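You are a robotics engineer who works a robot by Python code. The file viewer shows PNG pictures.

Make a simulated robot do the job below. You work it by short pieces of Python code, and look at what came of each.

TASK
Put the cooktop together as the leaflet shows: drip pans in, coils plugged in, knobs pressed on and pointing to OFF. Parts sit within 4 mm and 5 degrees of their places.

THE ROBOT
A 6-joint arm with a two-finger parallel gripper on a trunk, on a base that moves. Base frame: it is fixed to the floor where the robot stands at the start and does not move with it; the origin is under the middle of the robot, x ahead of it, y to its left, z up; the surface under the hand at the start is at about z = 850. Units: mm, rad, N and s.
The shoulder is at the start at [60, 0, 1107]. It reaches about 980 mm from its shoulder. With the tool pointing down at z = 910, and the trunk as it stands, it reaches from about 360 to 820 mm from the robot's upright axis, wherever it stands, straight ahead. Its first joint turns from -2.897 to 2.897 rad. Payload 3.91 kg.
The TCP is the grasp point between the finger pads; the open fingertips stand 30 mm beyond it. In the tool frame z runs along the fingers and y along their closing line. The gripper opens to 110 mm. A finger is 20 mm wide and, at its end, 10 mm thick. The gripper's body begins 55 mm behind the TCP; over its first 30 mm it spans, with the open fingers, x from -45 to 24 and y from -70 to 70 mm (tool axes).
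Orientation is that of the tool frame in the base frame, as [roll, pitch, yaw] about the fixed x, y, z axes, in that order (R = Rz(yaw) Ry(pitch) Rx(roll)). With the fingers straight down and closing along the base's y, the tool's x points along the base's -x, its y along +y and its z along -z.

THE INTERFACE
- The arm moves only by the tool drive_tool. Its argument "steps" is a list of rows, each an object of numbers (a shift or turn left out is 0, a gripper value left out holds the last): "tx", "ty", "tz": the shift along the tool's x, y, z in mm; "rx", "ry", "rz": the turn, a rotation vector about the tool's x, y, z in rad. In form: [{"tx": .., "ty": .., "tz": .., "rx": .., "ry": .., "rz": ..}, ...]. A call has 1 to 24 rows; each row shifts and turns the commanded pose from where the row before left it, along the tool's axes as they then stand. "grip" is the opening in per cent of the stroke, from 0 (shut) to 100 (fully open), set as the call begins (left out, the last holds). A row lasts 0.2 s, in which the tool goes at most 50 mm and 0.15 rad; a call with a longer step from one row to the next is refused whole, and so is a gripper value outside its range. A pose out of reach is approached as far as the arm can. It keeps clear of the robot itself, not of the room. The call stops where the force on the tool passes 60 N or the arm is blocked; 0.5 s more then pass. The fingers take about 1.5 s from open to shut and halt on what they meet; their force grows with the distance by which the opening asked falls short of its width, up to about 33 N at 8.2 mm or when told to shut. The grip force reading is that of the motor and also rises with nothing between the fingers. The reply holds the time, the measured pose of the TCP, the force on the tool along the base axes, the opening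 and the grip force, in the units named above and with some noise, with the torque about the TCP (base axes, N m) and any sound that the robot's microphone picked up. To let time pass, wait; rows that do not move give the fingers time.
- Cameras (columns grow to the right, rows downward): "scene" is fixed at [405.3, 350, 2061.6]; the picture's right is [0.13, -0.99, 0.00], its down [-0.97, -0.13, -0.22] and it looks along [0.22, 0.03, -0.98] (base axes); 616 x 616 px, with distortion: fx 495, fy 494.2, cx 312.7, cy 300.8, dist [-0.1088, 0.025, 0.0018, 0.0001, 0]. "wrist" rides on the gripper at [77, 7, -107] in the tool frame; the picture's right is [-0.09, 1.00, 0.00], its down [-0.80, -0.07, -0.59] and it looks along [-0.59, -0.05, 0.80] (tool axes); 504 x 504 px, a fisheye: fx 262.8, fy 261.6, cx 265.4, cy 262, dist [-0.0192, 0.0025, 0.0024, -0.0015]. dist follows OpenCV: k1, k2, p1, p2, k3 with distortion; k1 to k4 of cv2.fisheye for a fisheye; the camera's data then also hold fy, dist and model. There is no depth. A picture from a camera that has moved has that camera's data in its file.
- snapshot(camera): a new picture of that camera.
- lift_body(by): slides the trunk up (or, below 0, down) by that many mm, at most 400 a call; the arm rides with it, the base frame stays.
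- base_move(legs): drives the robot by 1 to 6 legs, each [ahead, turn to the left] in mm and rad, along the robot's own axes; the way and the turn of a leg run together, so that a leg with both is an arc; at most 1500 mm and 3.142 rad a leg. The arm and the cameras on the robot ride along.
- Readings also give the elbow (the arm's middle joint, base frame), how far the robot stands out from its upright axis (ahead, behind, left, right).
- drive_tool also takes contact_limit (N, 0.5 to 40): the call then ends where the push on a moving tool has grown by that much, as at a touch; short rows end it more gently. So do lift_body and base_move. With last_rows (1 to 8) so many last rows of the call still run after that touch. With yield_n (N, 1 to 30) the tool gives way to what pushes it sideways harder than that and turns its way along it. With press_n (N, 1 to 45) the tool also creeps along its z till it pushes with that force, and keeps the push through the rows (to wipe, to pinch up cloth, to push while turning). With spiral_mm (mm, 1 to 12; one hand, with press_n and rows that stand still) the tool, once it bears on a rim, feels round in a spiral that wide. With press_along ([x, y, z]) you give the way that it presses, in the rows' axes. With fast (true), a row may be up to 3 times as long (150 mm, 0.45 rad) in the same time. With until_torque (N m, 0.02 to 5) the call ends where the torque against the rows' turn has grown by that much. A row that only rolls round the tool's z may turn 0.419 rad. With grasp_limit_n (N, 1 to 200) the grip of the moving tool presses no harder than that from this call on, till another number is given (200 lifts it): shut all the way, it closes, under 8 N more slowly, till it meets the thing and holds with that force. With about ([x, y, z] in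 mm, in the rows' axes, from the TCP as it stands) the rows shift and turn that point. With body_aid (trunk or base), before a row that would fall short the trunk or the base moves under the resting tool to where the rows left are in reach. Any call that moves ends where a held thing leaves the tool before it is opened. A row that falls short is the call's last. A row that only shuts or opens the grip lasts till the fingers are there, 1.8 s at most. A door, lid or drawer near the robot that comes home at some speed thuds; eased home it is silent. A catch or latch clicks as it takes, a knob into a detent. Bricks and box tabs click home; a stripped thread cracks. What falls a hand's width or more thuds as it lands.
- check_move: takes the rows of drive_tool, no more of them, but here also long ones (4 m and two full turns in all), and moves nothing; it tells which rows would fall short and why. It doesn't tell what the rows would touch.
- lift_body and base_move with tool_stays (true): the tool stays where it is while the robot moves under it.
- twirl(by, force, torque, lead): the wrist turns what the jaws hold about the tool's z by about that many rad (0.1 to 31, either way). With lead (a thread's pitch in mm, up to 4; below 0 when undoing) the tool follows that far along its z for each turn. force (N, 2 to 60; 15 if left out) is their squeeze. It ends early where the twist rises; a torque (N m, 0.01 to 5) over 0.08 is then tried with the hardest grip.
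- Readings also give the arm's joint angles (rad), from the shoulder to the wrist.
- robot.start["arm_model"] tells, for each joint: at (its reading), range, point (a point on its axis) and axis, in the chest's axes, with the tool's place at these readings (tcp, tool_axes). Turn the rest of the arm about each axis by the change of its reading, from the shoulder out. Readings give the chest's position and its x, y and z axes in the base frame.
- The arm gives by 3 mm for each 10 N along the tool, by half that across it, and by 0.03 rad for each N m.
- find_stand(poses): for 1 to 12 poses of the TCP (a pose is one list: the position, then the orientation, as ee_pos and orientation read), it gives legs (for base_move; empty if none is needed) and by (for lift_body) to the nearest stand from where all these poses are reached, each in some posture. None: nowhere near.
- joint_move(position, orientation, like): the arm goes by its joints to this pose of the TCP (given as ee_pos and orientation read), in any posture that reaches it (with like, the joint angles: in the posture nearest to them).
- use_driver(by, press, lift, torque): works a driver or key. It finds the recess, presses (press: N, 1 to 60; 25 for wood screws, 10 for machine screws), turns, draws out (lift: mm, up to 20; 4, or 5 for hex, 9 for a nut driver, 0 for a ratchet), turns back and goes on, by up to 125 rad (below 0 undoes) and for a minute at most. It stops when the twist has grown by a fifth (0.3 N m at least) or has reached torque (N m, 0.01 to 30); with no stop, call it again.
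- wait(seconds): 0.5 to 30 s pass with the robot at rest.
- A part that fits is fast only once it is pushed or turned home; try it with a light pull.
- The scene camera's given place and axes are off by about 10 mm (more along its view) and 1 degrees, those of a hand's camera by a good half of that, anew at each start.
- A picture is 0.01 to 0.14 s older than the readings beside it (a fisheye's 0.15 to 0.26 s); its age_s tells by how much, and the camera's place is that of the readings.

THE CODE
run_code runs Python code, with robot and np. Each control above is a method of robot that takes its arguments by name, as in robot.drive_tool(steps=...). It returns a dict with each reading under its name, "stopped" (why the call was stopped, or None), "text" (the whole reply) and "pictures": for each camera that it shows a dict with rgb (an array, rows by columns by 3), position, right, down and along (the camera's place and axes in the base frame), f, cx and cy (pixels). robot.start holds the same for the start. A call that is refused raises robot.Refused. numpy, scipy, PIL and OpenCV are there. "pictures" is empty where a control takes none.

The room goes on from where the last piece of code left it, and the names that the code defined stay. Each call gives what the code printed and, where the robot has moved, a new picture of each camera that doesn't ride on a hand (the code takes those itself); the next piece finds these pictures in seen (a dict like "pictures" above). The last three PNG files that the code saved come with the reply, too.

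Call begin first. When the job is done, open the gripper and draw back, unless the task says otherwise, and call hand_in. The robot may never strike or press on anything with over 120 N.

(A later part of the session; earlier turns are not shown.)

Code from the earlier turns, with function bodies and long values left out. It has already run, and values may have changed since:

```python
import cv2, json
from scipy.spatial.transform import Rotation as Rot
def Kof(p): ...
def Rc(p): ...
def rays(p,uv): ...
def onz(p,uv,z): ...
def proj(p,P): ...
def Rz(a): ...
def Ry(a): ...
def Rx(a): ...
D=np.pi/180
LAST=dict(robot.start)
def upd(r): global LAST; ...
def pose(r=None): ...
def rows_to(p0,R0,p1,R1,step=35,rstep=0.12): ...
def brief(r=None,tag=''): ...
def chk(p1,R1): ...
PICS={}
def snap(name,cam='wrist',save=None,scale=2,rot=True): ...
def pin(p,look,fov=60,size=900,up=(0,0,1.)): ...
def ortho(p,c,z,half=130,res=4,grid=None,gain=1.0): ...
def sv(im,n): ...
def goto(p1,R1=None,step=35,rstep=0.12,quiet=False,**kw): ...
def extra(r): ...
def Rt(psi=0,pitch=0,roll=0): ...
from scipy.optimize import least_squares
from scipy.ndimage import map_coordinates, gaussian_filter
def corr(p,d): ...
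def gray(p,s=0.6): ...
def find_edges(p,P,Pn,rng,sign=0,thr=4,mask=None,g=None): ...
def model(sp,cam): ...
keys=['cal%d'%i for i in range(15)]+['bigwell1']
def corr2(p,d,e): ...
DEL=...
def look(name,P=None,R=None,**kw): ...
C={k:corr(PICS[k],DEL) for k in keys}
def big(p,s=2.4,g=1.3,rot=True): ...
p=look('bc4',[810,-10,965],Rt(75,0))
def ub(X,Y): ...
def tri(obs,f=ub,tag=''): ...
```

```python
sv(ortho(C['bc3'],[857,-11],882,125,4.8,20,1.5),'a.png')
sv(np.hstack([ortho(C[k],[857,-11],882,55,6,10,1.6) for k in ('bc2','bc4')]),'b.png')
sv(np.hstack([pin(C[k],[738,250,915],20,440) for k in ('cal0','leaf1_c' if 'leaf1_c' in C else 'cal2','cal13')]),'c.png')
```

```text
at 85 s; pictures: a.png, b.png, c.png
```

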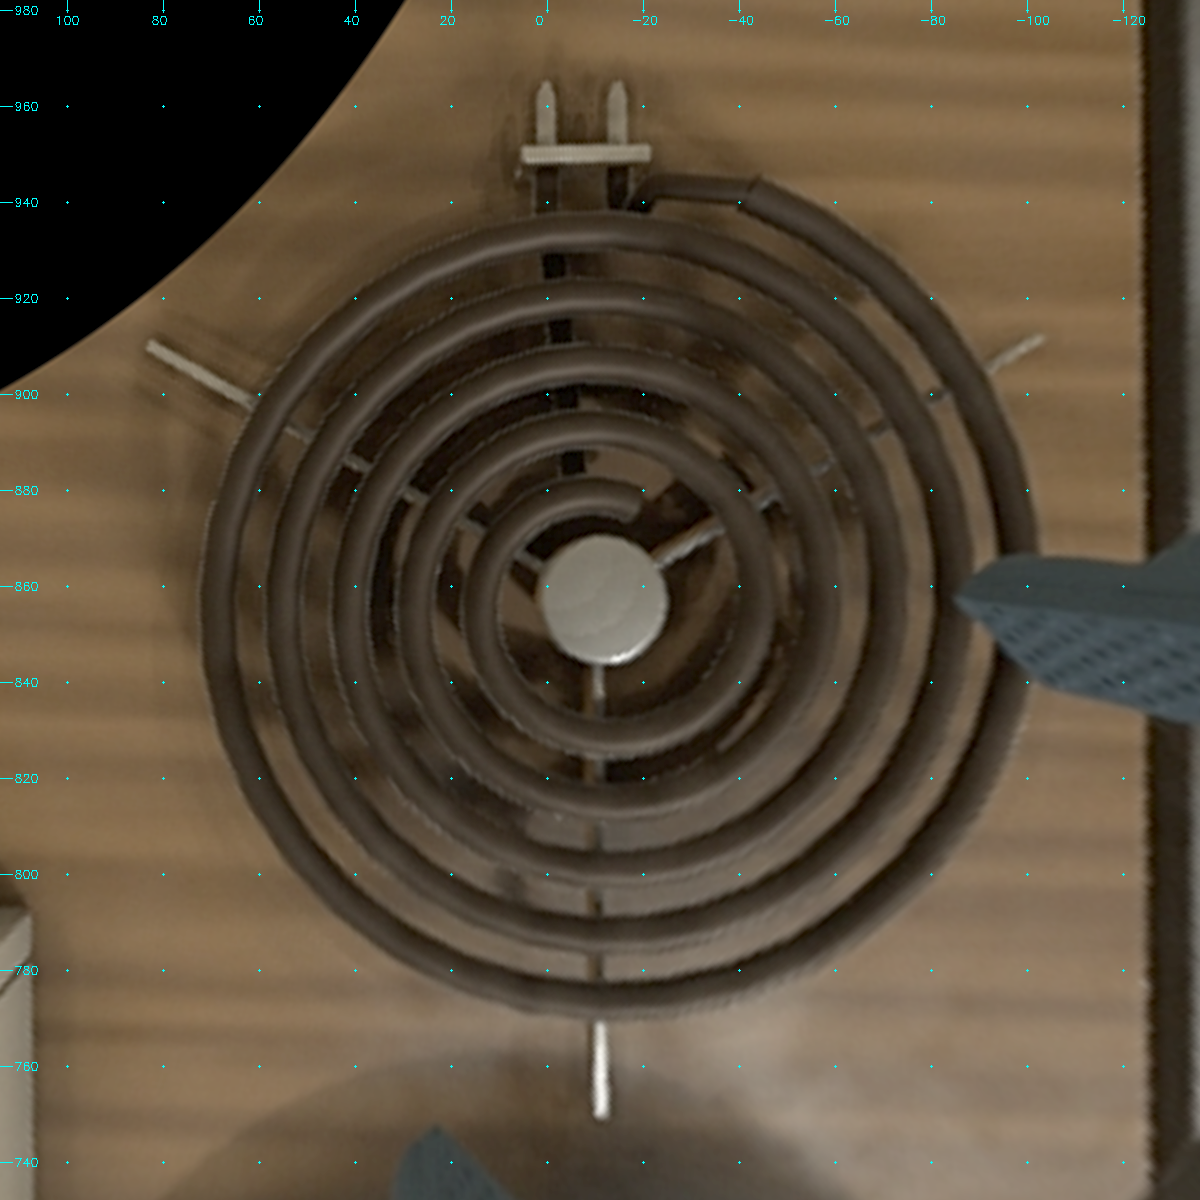

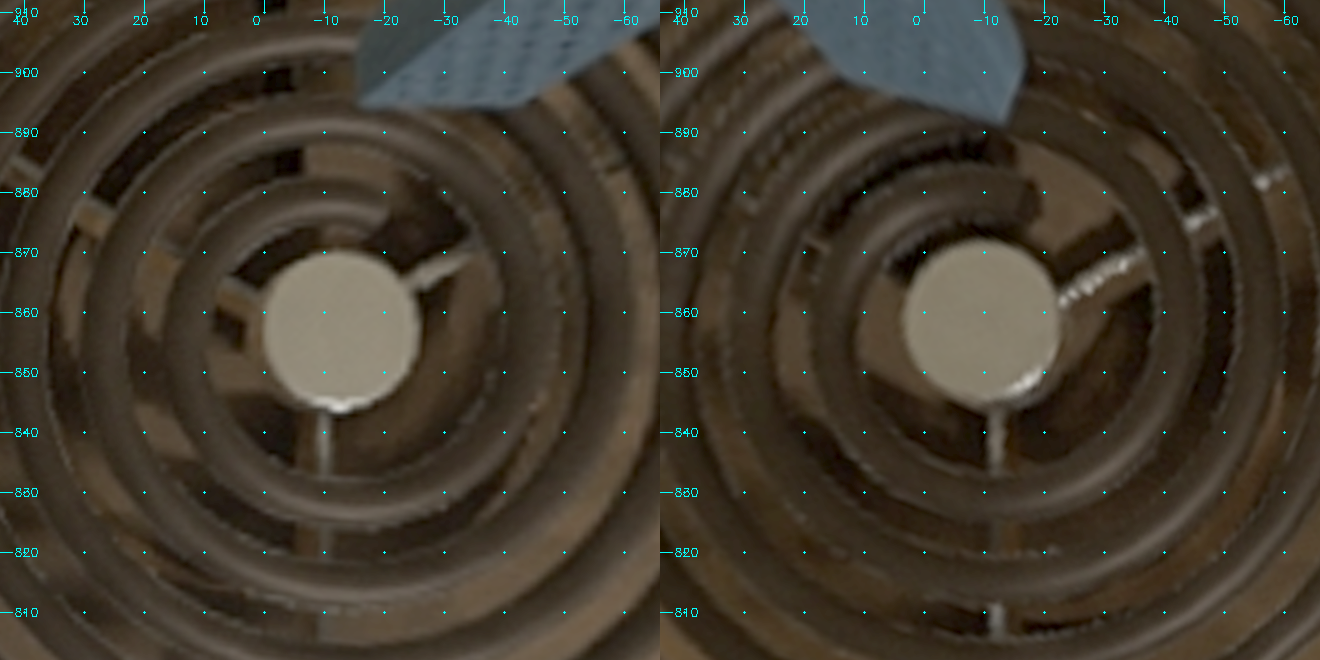

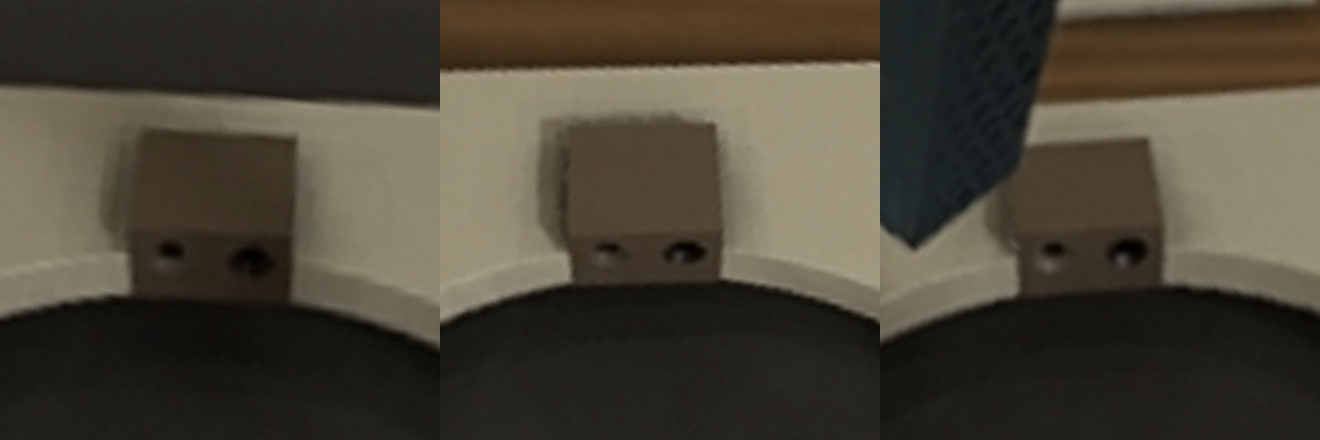

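```python
goto([700,-10,1000],Rt(30,0),quiet=True)
p=look('bp3',[545,15,935],Rt(50,0)); brief()
sv(big(p),'a.png')
p=look('bp4',[560,20,945],Rt(-45,0)); brief()
sv(big(p),'b.png')
p=look('bp5',[570,15,960],Rt(-135,0)); brief()
sv(big(p),'c.png')
```

```text
p [545.6  13.6 935.2] rpy [-0.03 -0.17 49.88] F [0.0, 1.0, -0.3] M [0.01, 0.01, 0.0] gap 109.9 ff 0.1 stop None
 p [560.3  22.1 944.8] rpy [ -0.15  -0.06 -45.01] F [0.5, -0.3, 1.1] M [0.02, -0.01, -0.02] gap 109.9 ff 0.1 stop None
 p [569.7  14.  959.9] rpy [  -0.15    0.06 -134.74] F [0.5, 0.8, -0.9] M [-0.03, 0.01, 0.0] gap 109.9 ff 0.0 stop None
at 96 s; pictures: scene, a.png, b.png, c.png
```

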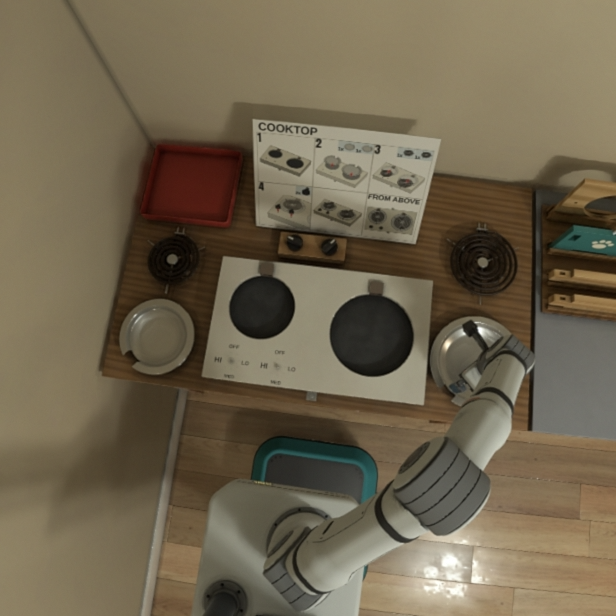

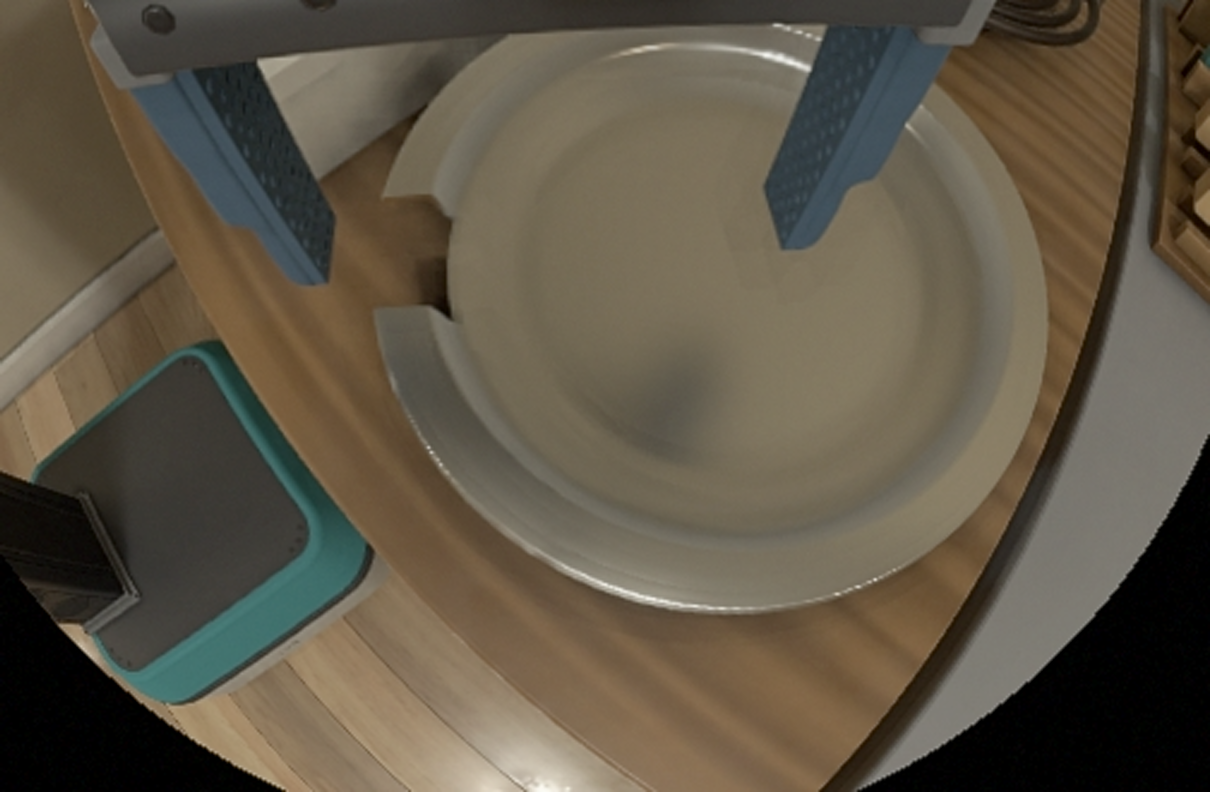

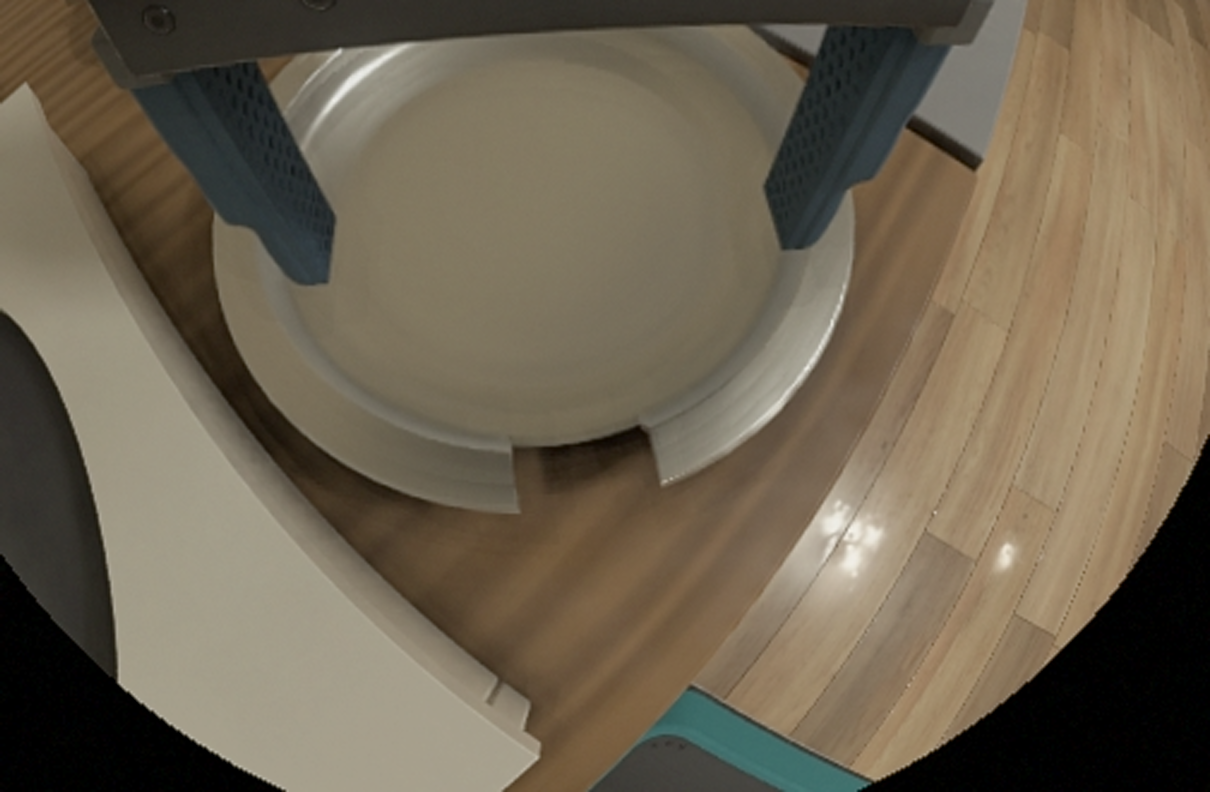

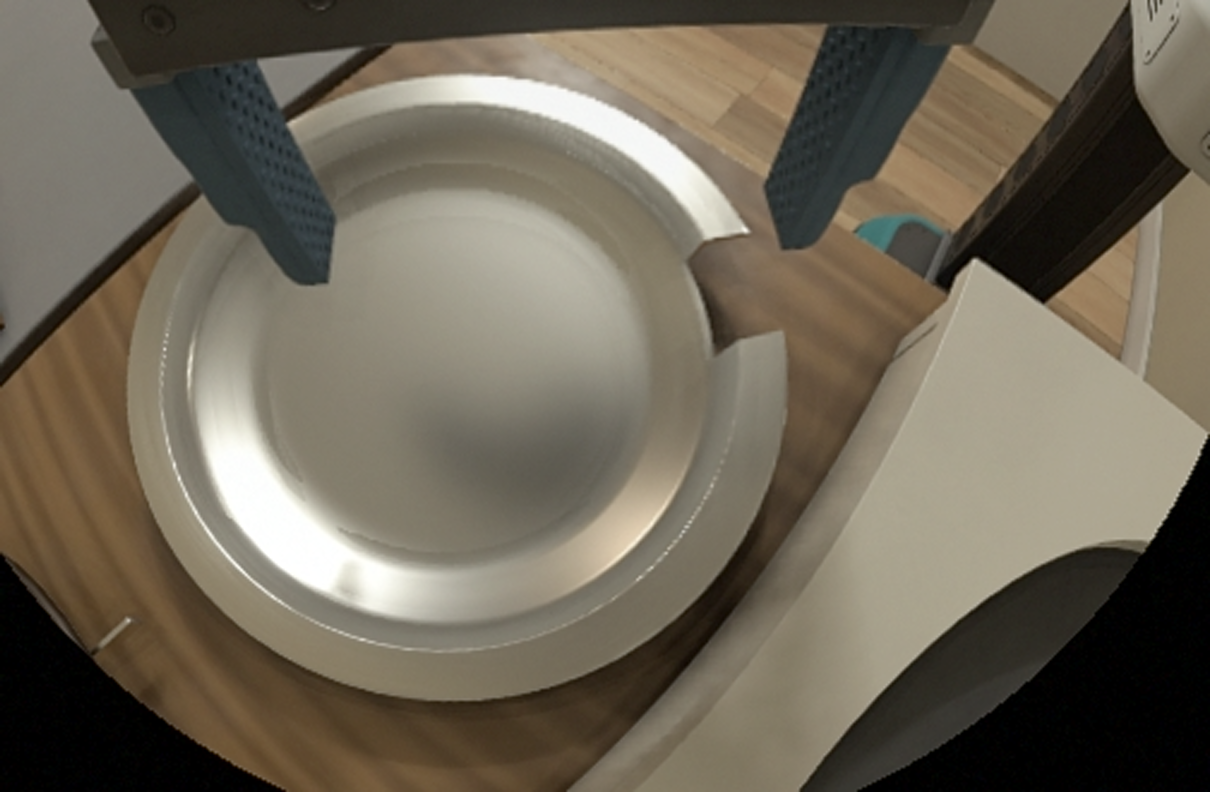

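```python
def fitcircle(ks,c0,rngs=(8,4,2.5),sign=0,mask=None,fix=None,thr=3,sel=None,chan=None):
    c=np.array(c0,float); a=np.arange(0,360,3)*D; u=np.stack([np.cos(a),np.sin(a),0*a],1)
    gs={k:(gray(C[k]) if chan is None else gaussian_filter(C[k]['rgb'].astype(float)@chan,0.7)) for k in ks}
    for rng in rngs:
        obs={}
        for k in ks:
            P=c[:3]+c[3]*u; ok,X,nn=find_edges(C[k],P,P+u,rng,sign,thr,mask,gs[k])
            if sel is not None: ok&=sel(a/D)
            obs[k]=(ok,X,nn)
        def res(x):
            out=[((proj(C[k],x[:3]+x[3]*u)-X)*nn).sum(1)[ok] for k,(ok,X,nn) in obs.items()]
            if fix: out+= [np.array([(x[i]-v)*100]) for i,v in fix.items()]
            return np.concatenate(out)
        f=least_squares(res,c,loss='cauchy',f_scale=0.7); c=f.x
    print('circle',c,'n',len(f.fun),'med',np.median(np.abs(f.fun)).round(2)); return c
bp=fitcircle(['bp1','bp2','bp3','bp4','bp5'],[602,-10,879,115],sign=-1,chan=np.array([-0.3,0,1.3]))
pts=[tri(dict(bp1=(364,601),bp2=(794,451),bp3=(383,197),bp4=(520,513),bp5=(782,332)),tag='a out'),
tri(dict(bp1=(453,669),bp2=(837,361),bp3=(375,309),bp4=(662,487),bp5=(749,233)),tag='b out'),
tri(dict(bp1=(393,570),bp2=(752,426),bp3=(433,196),bp4=(513,452),bp5=(740,339)),tag='a in'),
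tri(dict(bp2=(796,346),bp3=(433,307),bp4=(650,433),bp5=(705,240)),tag='b in'),
tri(dict(bp1=(410,563),bp2=(737,432),bp3=(452,218),bp4=(511,438),bp5=(715,356)),tag='a low'),
tri(dict(bp2=(776,356),bp3=(453,321),bp4=(638,424),bp5=(688,262)),tag='b low')]
for P in pts: d=P-bp[:3]; print(np.hypot(*d[:2]).round(1),(np.arctan2(d[1],d[0])/D).round(1),P[2].round(1))
def overlay(p,polys,s=2.4,g=1.3):
    im=big(p,s,g)
    for P in polys:
        uv=proj(p,P); X=im.shape[1]-1-((uv[:,0]+.5)*s-.5); Y=im.shape[0]-1-((uv[:,1]+.5)*s-.5)
        for x,y in zip(X,Y):
            if abs(x)<5000 and abs(y)<5000: cv2.circle(im,(int(round(x)),int(round(y))),1,(255,0,0),-1)
    return im
def circ(c,z,r,n=90):
    a=np.arange(n)*2*np.pi/n; return np.stack([c[0]+r*np.cos(a),c[1]+r*np.sin(a),np.full(n,z)],1)
sv(overlay(C['bp5'],[circ(bp,bp[2],bp[3]),circ(bp,bp[2],99),circ(bp,868,95)]),'a.png')
```

```text
circle [601.43 -11.23 880.28 113.77] n 419 med 0.49
a out [527.53  74.89 879.41] res [1.9  1.06 1.1  1.48 0.23]
b out [503.    45.46 879.92] res [2.26 1.65 0.97 1.69 0.75]
a in [539.51  63.74 880.41] res [2.22 0.71 0.87 0.99 1.57]
b in [515.21  35.6  879.2 ] res [0.6  2.03 1.45 0.6 ]
a low [542.95  60.34 868.58] res [1.87 2.29 0.41 1.2  1.03]
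b low [519.31  33.17 867.73] res [0.86 1.2  0.8  0.43]
113.5 130.6 879.4
113.6 150.1 879.9
97.2 129.6 880.4
98.1 151.5 879.2
92.4 129.2 868.6
93.4 151.6 867.7
at 96 s; pictures: a.png
```

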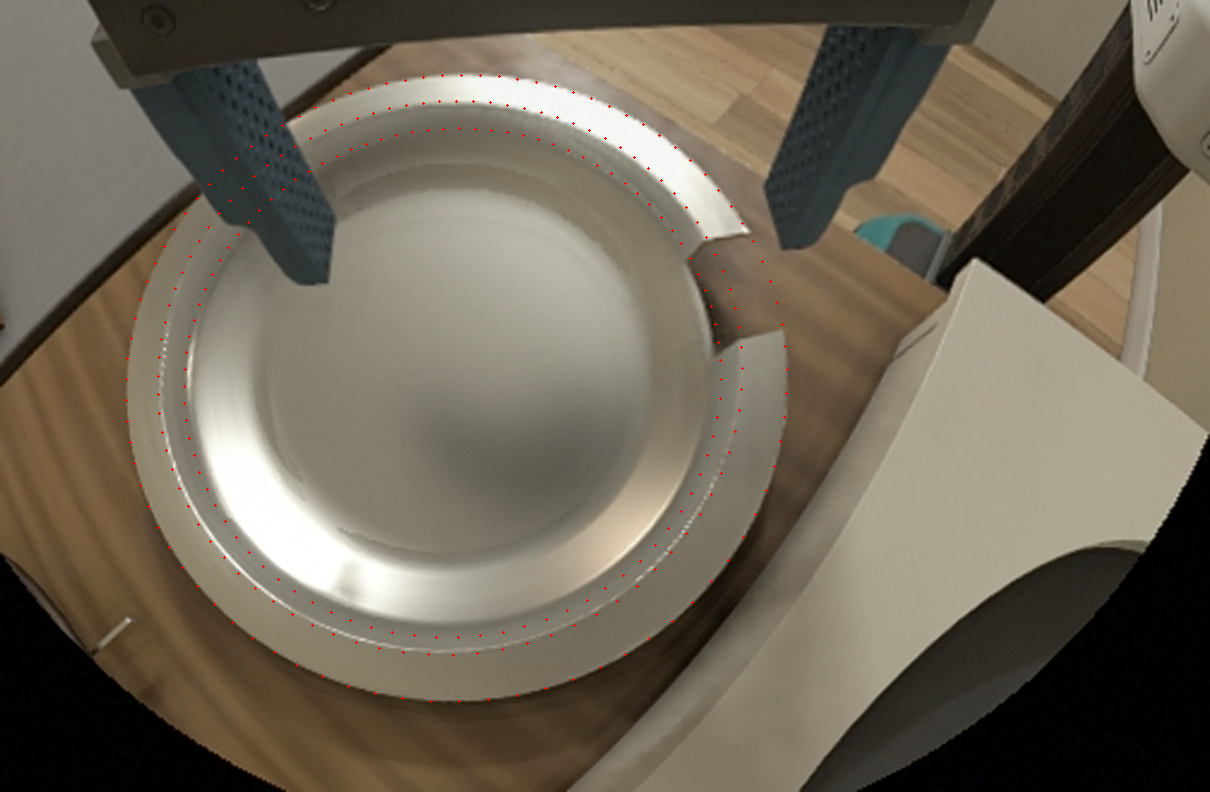

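```python
goto([580,100,1010],Rt(-60,0),quiet=True)
goto([590,395,975],Rt(0,0),grip=12)
goto([590,395,950],Rt(0,0))
upd(robot.wait(seconds=1)); brief()
r=goto([590,395,936],Rt(0,0),step=1,contact_limit=2.5)
upd(robot.wait(seconds=1)); brief()
p=look('touch'); sv(big(p),'a.png')
goto(pose()[0]+[0,0,40])
```

```text
p [592.  396.8 971.6] rpy [-0.26  0.   -0.21] F [0.0, -0.2, -0.5] M [-0.04, -0.01, -0.03] gap 12.7 ff 0.1 stop None
 p [588.6 394.1 949.7] rpy [-0.26  0.06 -0.32] F [0.0, 0.5, 0.3] M [0.0, -0.01, -0.01] gap 12.7 ff 0.0 stop None
 p [588.4 394.1 950. ] rpy [-0.26  0.06 -0.32] F [1.1, -0.1, -0.3] M [-0.01, 0.03, -0.02] gap 12.7 ff 0.1 stop None
  >> stopped in row 14: the force on the tool changed by as much as was asked; the commanded pose now lies on the row's line, as far along as the tool got
 p [590.1 395.9 940.4] rpy [0.15 0.17 0.15] F [-1.1, -0.8, 0.0] M [0.01, -0.01, 0.04] gap 12.7 ff 0.0 stop stopped in row 14: the force on the tool changed by as much as was asked; the commanded pose now lies on the row's line, as far along as the tool got
 p [590.1 395.9 940.4] rpy [0.15 0.17 0.15] F [-0.6, 0.4, -0.3] M [-0.04, 0.01, -0.02] gap 12.7 ff 0.0 stop None
 p [590.  395.8 979.8] rpy [0.15 0.11 0.15] F [-0.6, 0.2, 1.6] M [-0.01, 0.0, -0.02] gap 12.7 ff 0.1 stop None
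at 109 s; pictures: scene, a.png
```

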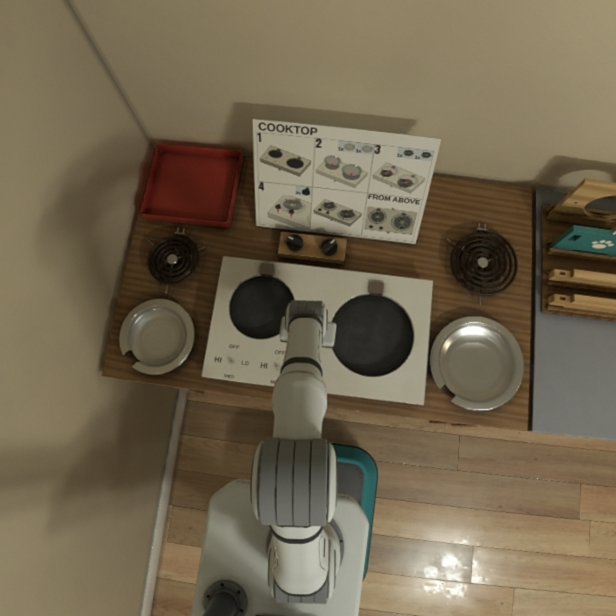

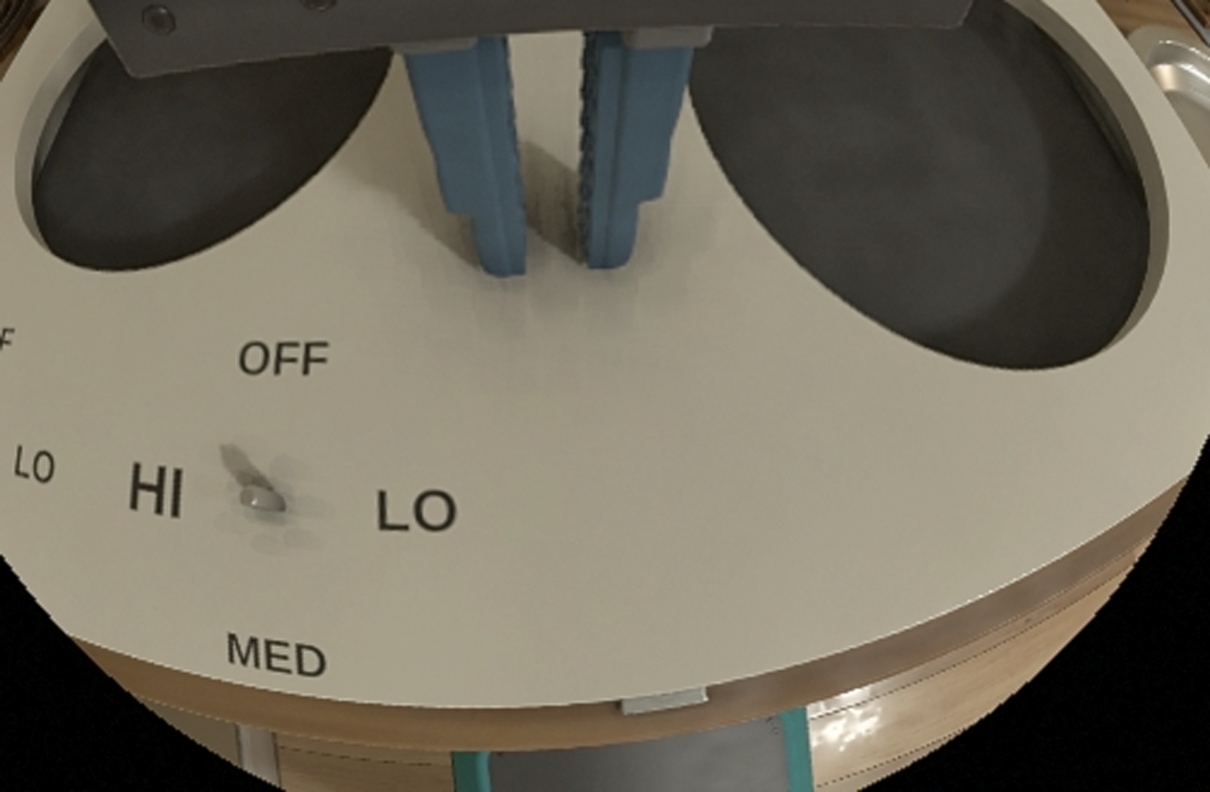

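```python
def tool2w(p,T):
    c,R=p['tcp']; return c+np.array(T,float).reshape(-1,3)@R.T
def toBig(p,P,s=2.4):
    uv=proj(p,P); return np.stack([1209-((uv[:,0]+.5)*s-.5),791-((uv[:,1]+.5)*s-.5)],1)
p=C['touch']; print(toBig(p,tool2w(p,[(10,6.35,30),(10,-6.35,30),(10,16.35,30),(10,-16.35,30)])))
p=C['bp5']; print(toBig(p,tool2w(p,[(10,55,30),(10,-55,30),(-10,55,30),(-10,-55,30)])))
def fine(P,R,tol=0.4,n=3,**kw):
    P=np.array(P,float)
    for i in range(n):
        goto(P,R,quiet=True,**kw); upd(robot.wait(seconds=0.5))
        p,Rr=pose()
        if np.linalg.norm(p-P)<tol and Rot.from_matrix(Rr.T@R).magnitude()<0.004: break
    brief(tag='fine')
def pan_grip(c,a,Rin,Rout,L,th=22):
    "returns TCP pose; tool y outward"
    er=np.array([np.cos(a*D),np.sin(a*D),0]); ez=np.array([0,0,1.])
    tz=-np.sin(th*D)*er-np.cos(th*D)*ez; ty=np.cos(th*D)*er-np.sin(th*D)*ez; tx=np.cross(ty,tz)
    B=np.array(c[:3])+Rin*er; w=(Rout-Rin)*np.cos(th*D)
    return B+ty*w/2+tz*(L-30),np.stack([tx,ty,tz],1),w
Pg,Rg,wg=pan_grip(bp,45,98,113.7,8)
print(Pg,Rg,wg)
goto([650,150,1020],Rt(-30,0),grip=28)
chk(Pg+[0,0,60],Rg)
```

```text
[[527.36 275.96]
 [580.67 271.97]
 [485.5  278.71]
 [622.27 268.46]]
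[[328.54 287.7 ]
 [772.58 254.97]
 [336.54 218.95]
 [753.65 189.47]]
[681.33  68.66 897.95] [[-0.71  0.66 -0.26]
 [ 0.71  0.66 -0.26]
 [-0.   -0.37 -0.93]] 14.556786516698565
 p [ 648.5  149.2 1019.7] rpy [  0.32   0.23 -30.29] F [0.4, -0.3, -0.1] M [0.0, 0.0, 0.02] gap 30.7 ff 0.0 stop None
every row is in reach
at 111 s; pictures: scene
```

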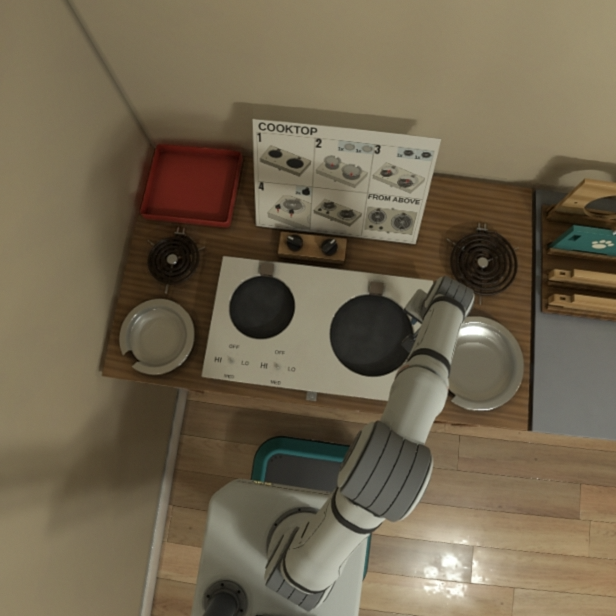

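```python
fine(Pg-50*Rg[:,2],Rg,n=1)
goto(Pg,Rg,step=5,contact_limit=3)
fine(Pg,Rg,n=2,contact_limit=3)
p=look('bpg'); sv(overlay(p,[circ(bp,bp[2],bp[3]),circ(bp,bp[2],98)]),'a.png'); print(LAST['joint angles'])
```

```text
fine p [696.7  81.2 945.2] rpy [-21.98  -0.11 -44.72] F [0.1, 0.0, -0.3] M [0.03, 0.01, 0.0] gap 30.7 ff 0.0 stop None
 p [680.4  68.7 897. ] rpy [-22.04   0.   -45.3 ] F [-0.9, 0.0, -0.4] M [0.01, 0.0, -0.01] gap 30.7 ff 0.0 stop None
fine p [681.4  69.4 897.6] rpy [-22.04   0.   -44.78] F [-0.2, 0.7, 0.9] M [-0.03, -0.01, -0.01] gap 30.7 ff 0.1 stop None
[0.356, 0.901, 0.0, 1.459, -0.422, 0.984, 0.691]
at 118 s; pictures: scene, a.png
```

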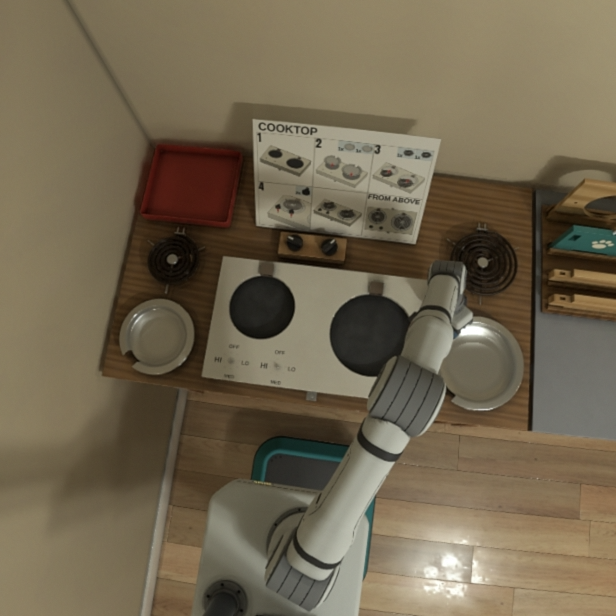

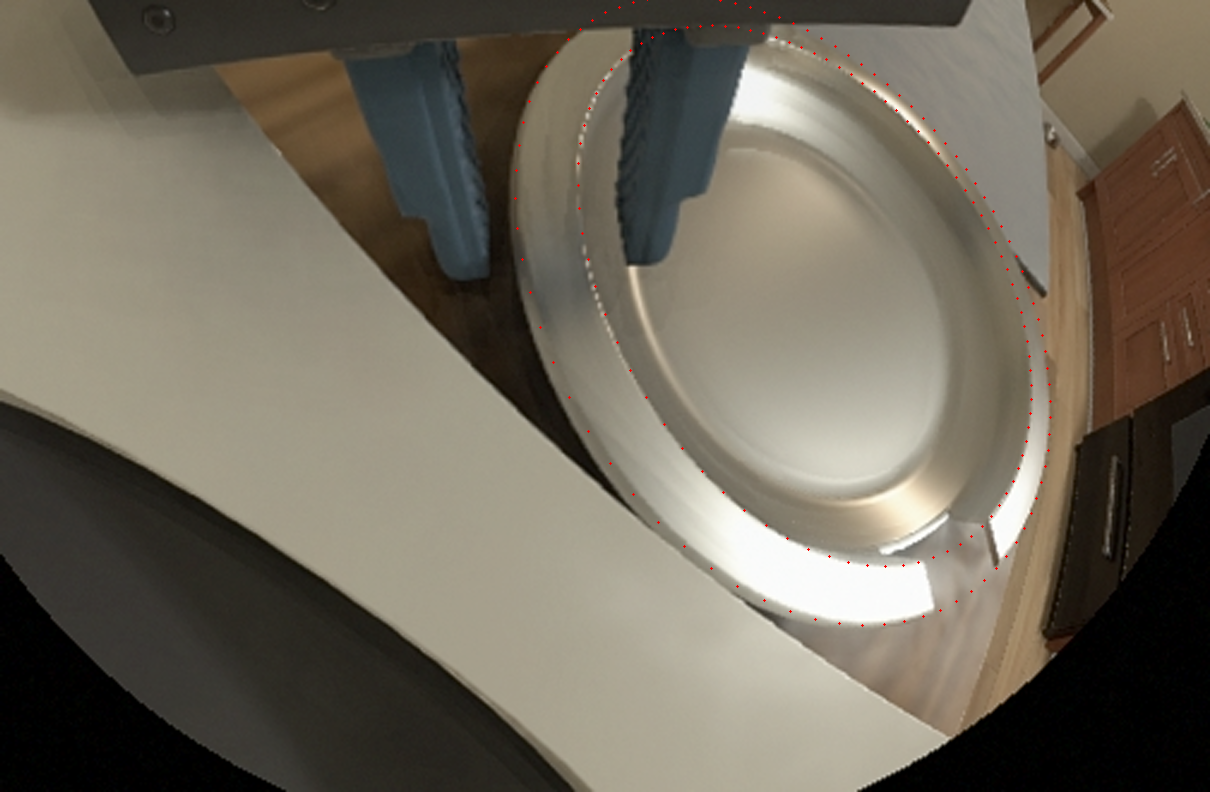

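```python
def grip(g,**kw):
    r=upd(robot.drive_tool(steps=[{}],grip=g,**kw)); ex=extra(r)
    if ex: print('  >>',ex)
    upd(robot.wait(seconds=0.5)); brief(tag='grip')
def rel(d,**kw): return goto(pose()[0]+np.array(d,float),**kw)
rel(Rg[:,1]*1.0)
grip(0)
p=look('bpg2'); sv(overlay(p,[circ(bp,bp[2],bp[3]),circ(bp,bp[2],98)]),'a.png')
rel([0,0,12],step=2)
upd(robot.wait(seconds=2)); brief()
p=look('bpg3'); b2=bp[:3]+(p['tcp'][0]-C['bpg2']['tcp'][0]); sv(overlay(p,[circ(b2,b2[2],bp[3]),circ(b2,b2[2],98)]),'b.png')
```

```text
p [681.4  69.3 898.7] rpy [-22.04   0.   -44.78] F [0.3, -0.5, 0.1] M [0.02, -0.02, 0.0] gap 30.7 ff 0.1 stop None
  >> mean force: [-0.12, 0.08, 0.27]
grip p [681.7  69.2 898.2] rpy [-22.04   0.   -44.78] F [-0.8, -0.1, -0.3] M [0.0, 0.0, -0.01] gap 16.5 ff 33.0 stop None
 p [681.2  67.7 910.9] rpy [-22.04   0.06 -44.78] F [0.1, -0.7, 0.0] M [-0.05, 0.06, -0.02] gap 16.0 ff 32.9 stop None
 p [681.3  67.9 910.9] rpy [-22.15  -0.11 -44.78] F [-1.3, -0.9, 0.0] M [-0.03, 0.06, -0.02] gap 16.0 ff 32.6 stop None
at 124 s; pictures: scene, a.png, b.png
```

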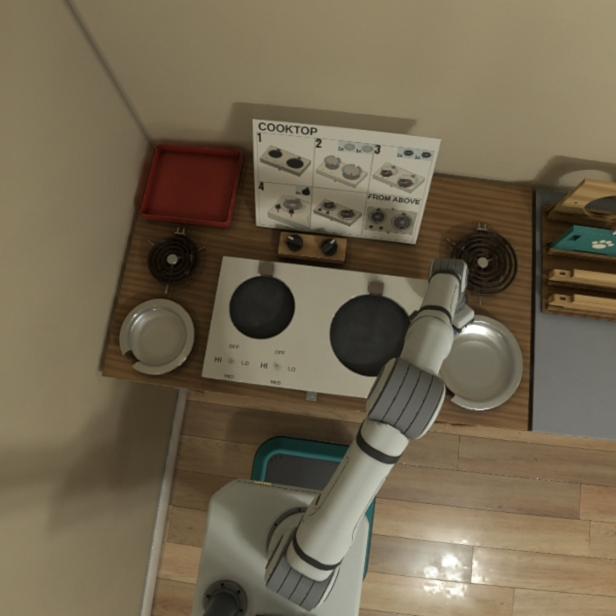

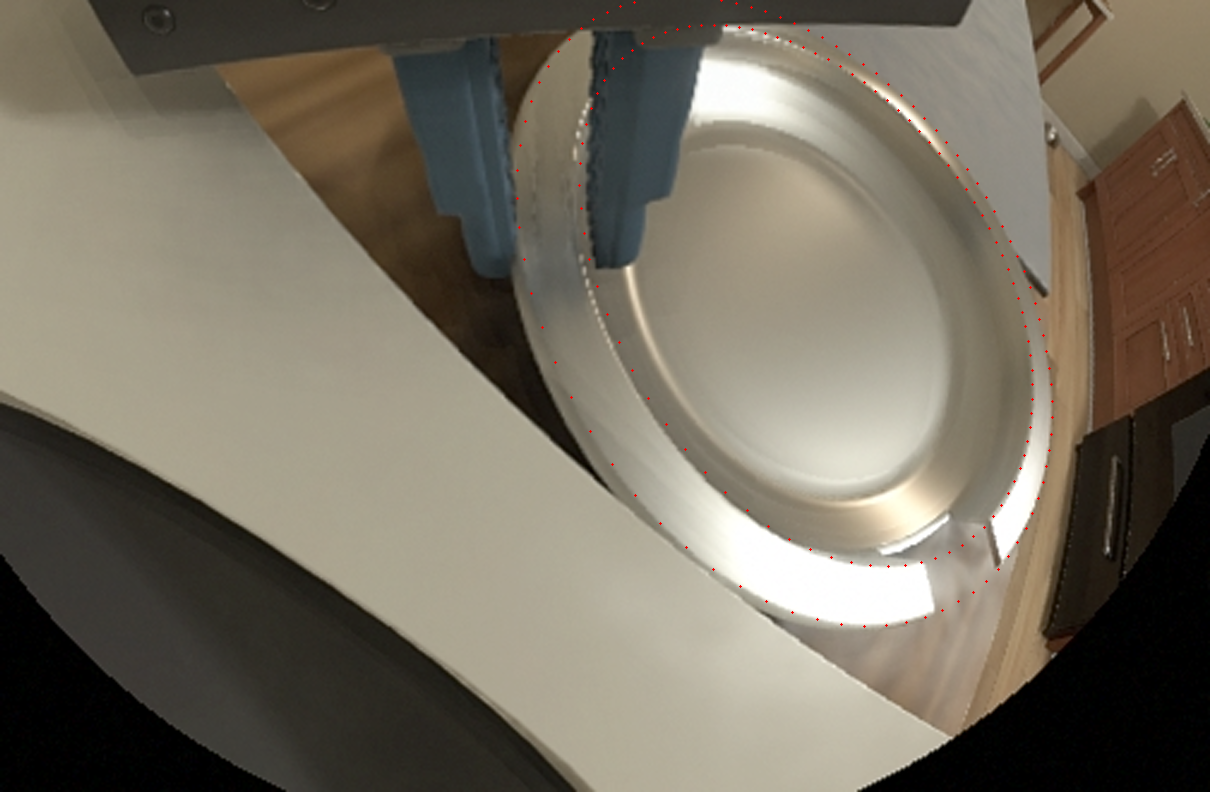

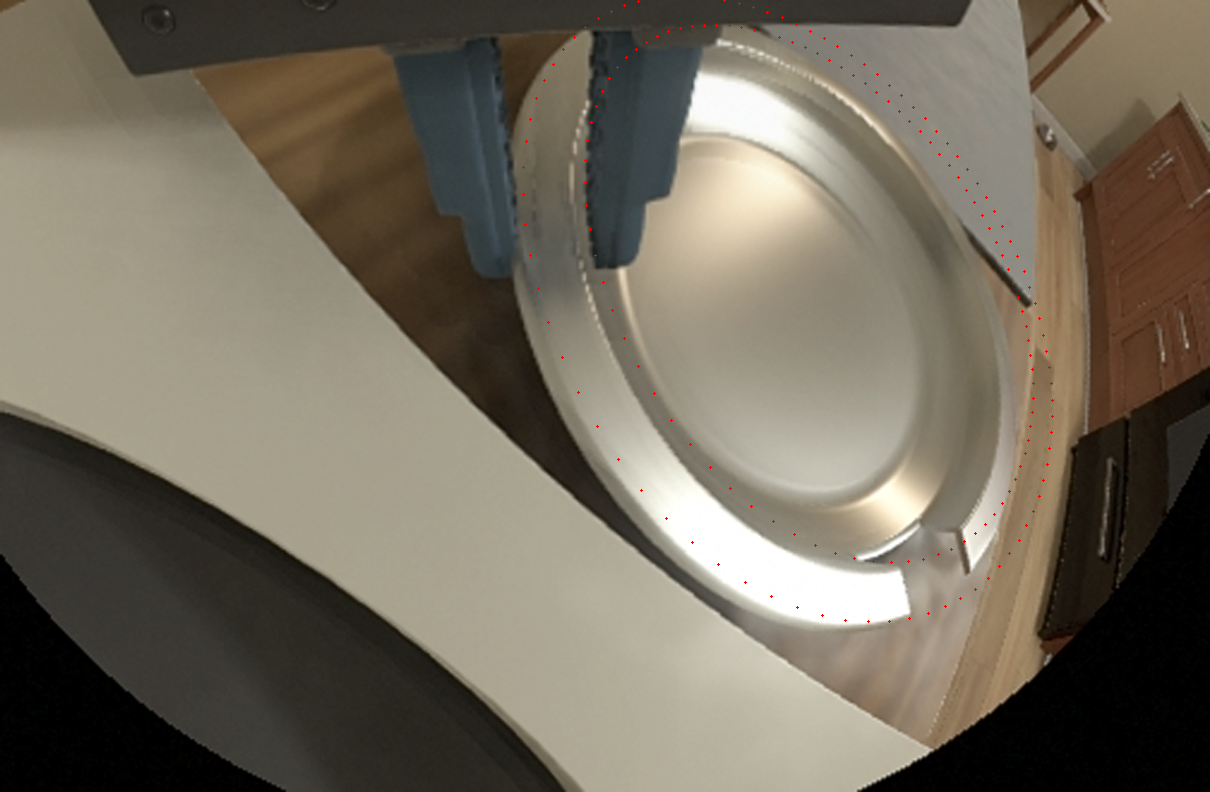

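```python
rel([0,0,12],step=2)
upd(robot.wait(seconds=2)); brief(); print(extra(LAST))
p=look('bpg4'); b2=bp[:3]+(p['tcp'][0]-C['bpg2']['tcp'][0]); sv(overlay(p,[circ(b2,b2[2],bp[3]),circ(b2,b2[2],98)]),'b.png')
```

```text
p [681.1  68.5 922. ] rpy [-21.98  -0.06 -44.78] F [-0.5, 1.0, 1.0] M [-0.01, 0.0, 0.0] gap 17.1 ff 0.4 stop None
 p [680.7  68.4 922.3] rpy [-21.98  -0.06 -44.78] F [0.2, 0.1, -0.2] M [0.0, 0.01, -0.02] gap 0.1 ff 25.4 stop None
mean force: [-0.08, 0.11, 0.03]
at 128 s; pictures: scene, b.png
```

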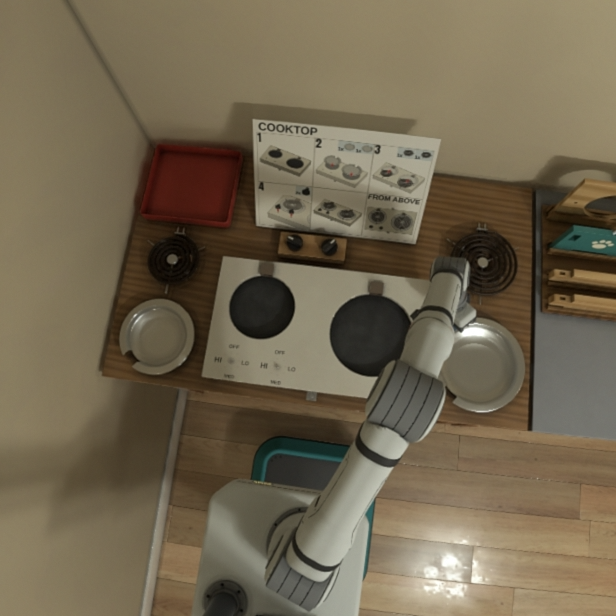

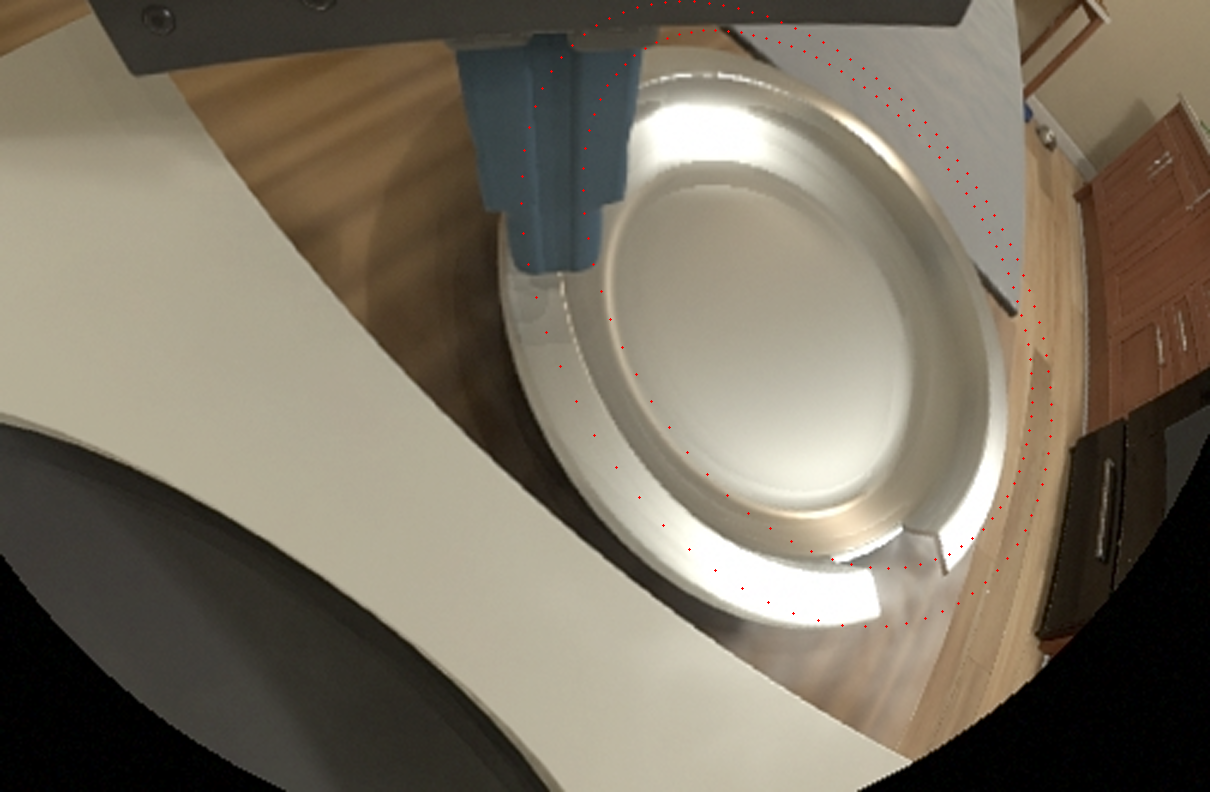

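```python
rel([0,0,40],grip=100)
p=look('bp6',[620,0,975],Rt(-45)); 
p=look('bp7',[615,-20,975],Rt(45)); 
p=look('bp8',[580,0,975],Rt(-135)); 
bp=fitcircle(['bp6','bp7','bp8'],[597,-16,880,113.7],rngs=(12,6,3,2),sign=-1,chan=np.array([-0.3,0,1.3]))
sv(overlay(C['bp6'],[circ(bp,bp[2],bp[3]),circ(bp,bp[2],98)]),'a.png')
sv(overlay(C['bp7'],[circ(bp,bp[2],bp[3]),circ(bp,bp[2],98)]),'b.png')
```

```text
p [681.1  70.4 962.6] rpy [-21.92   0.   -44.78] F [-0.7, -0.3, 0.2] M [-0.05, 0.0, 0.01] gap 46.6 ff 0.9 stop None
circle [598.1  -15.1  879.57 114.55] n 292 med 0.23
at 142 s; pictures: scene, a.png, b.png
```

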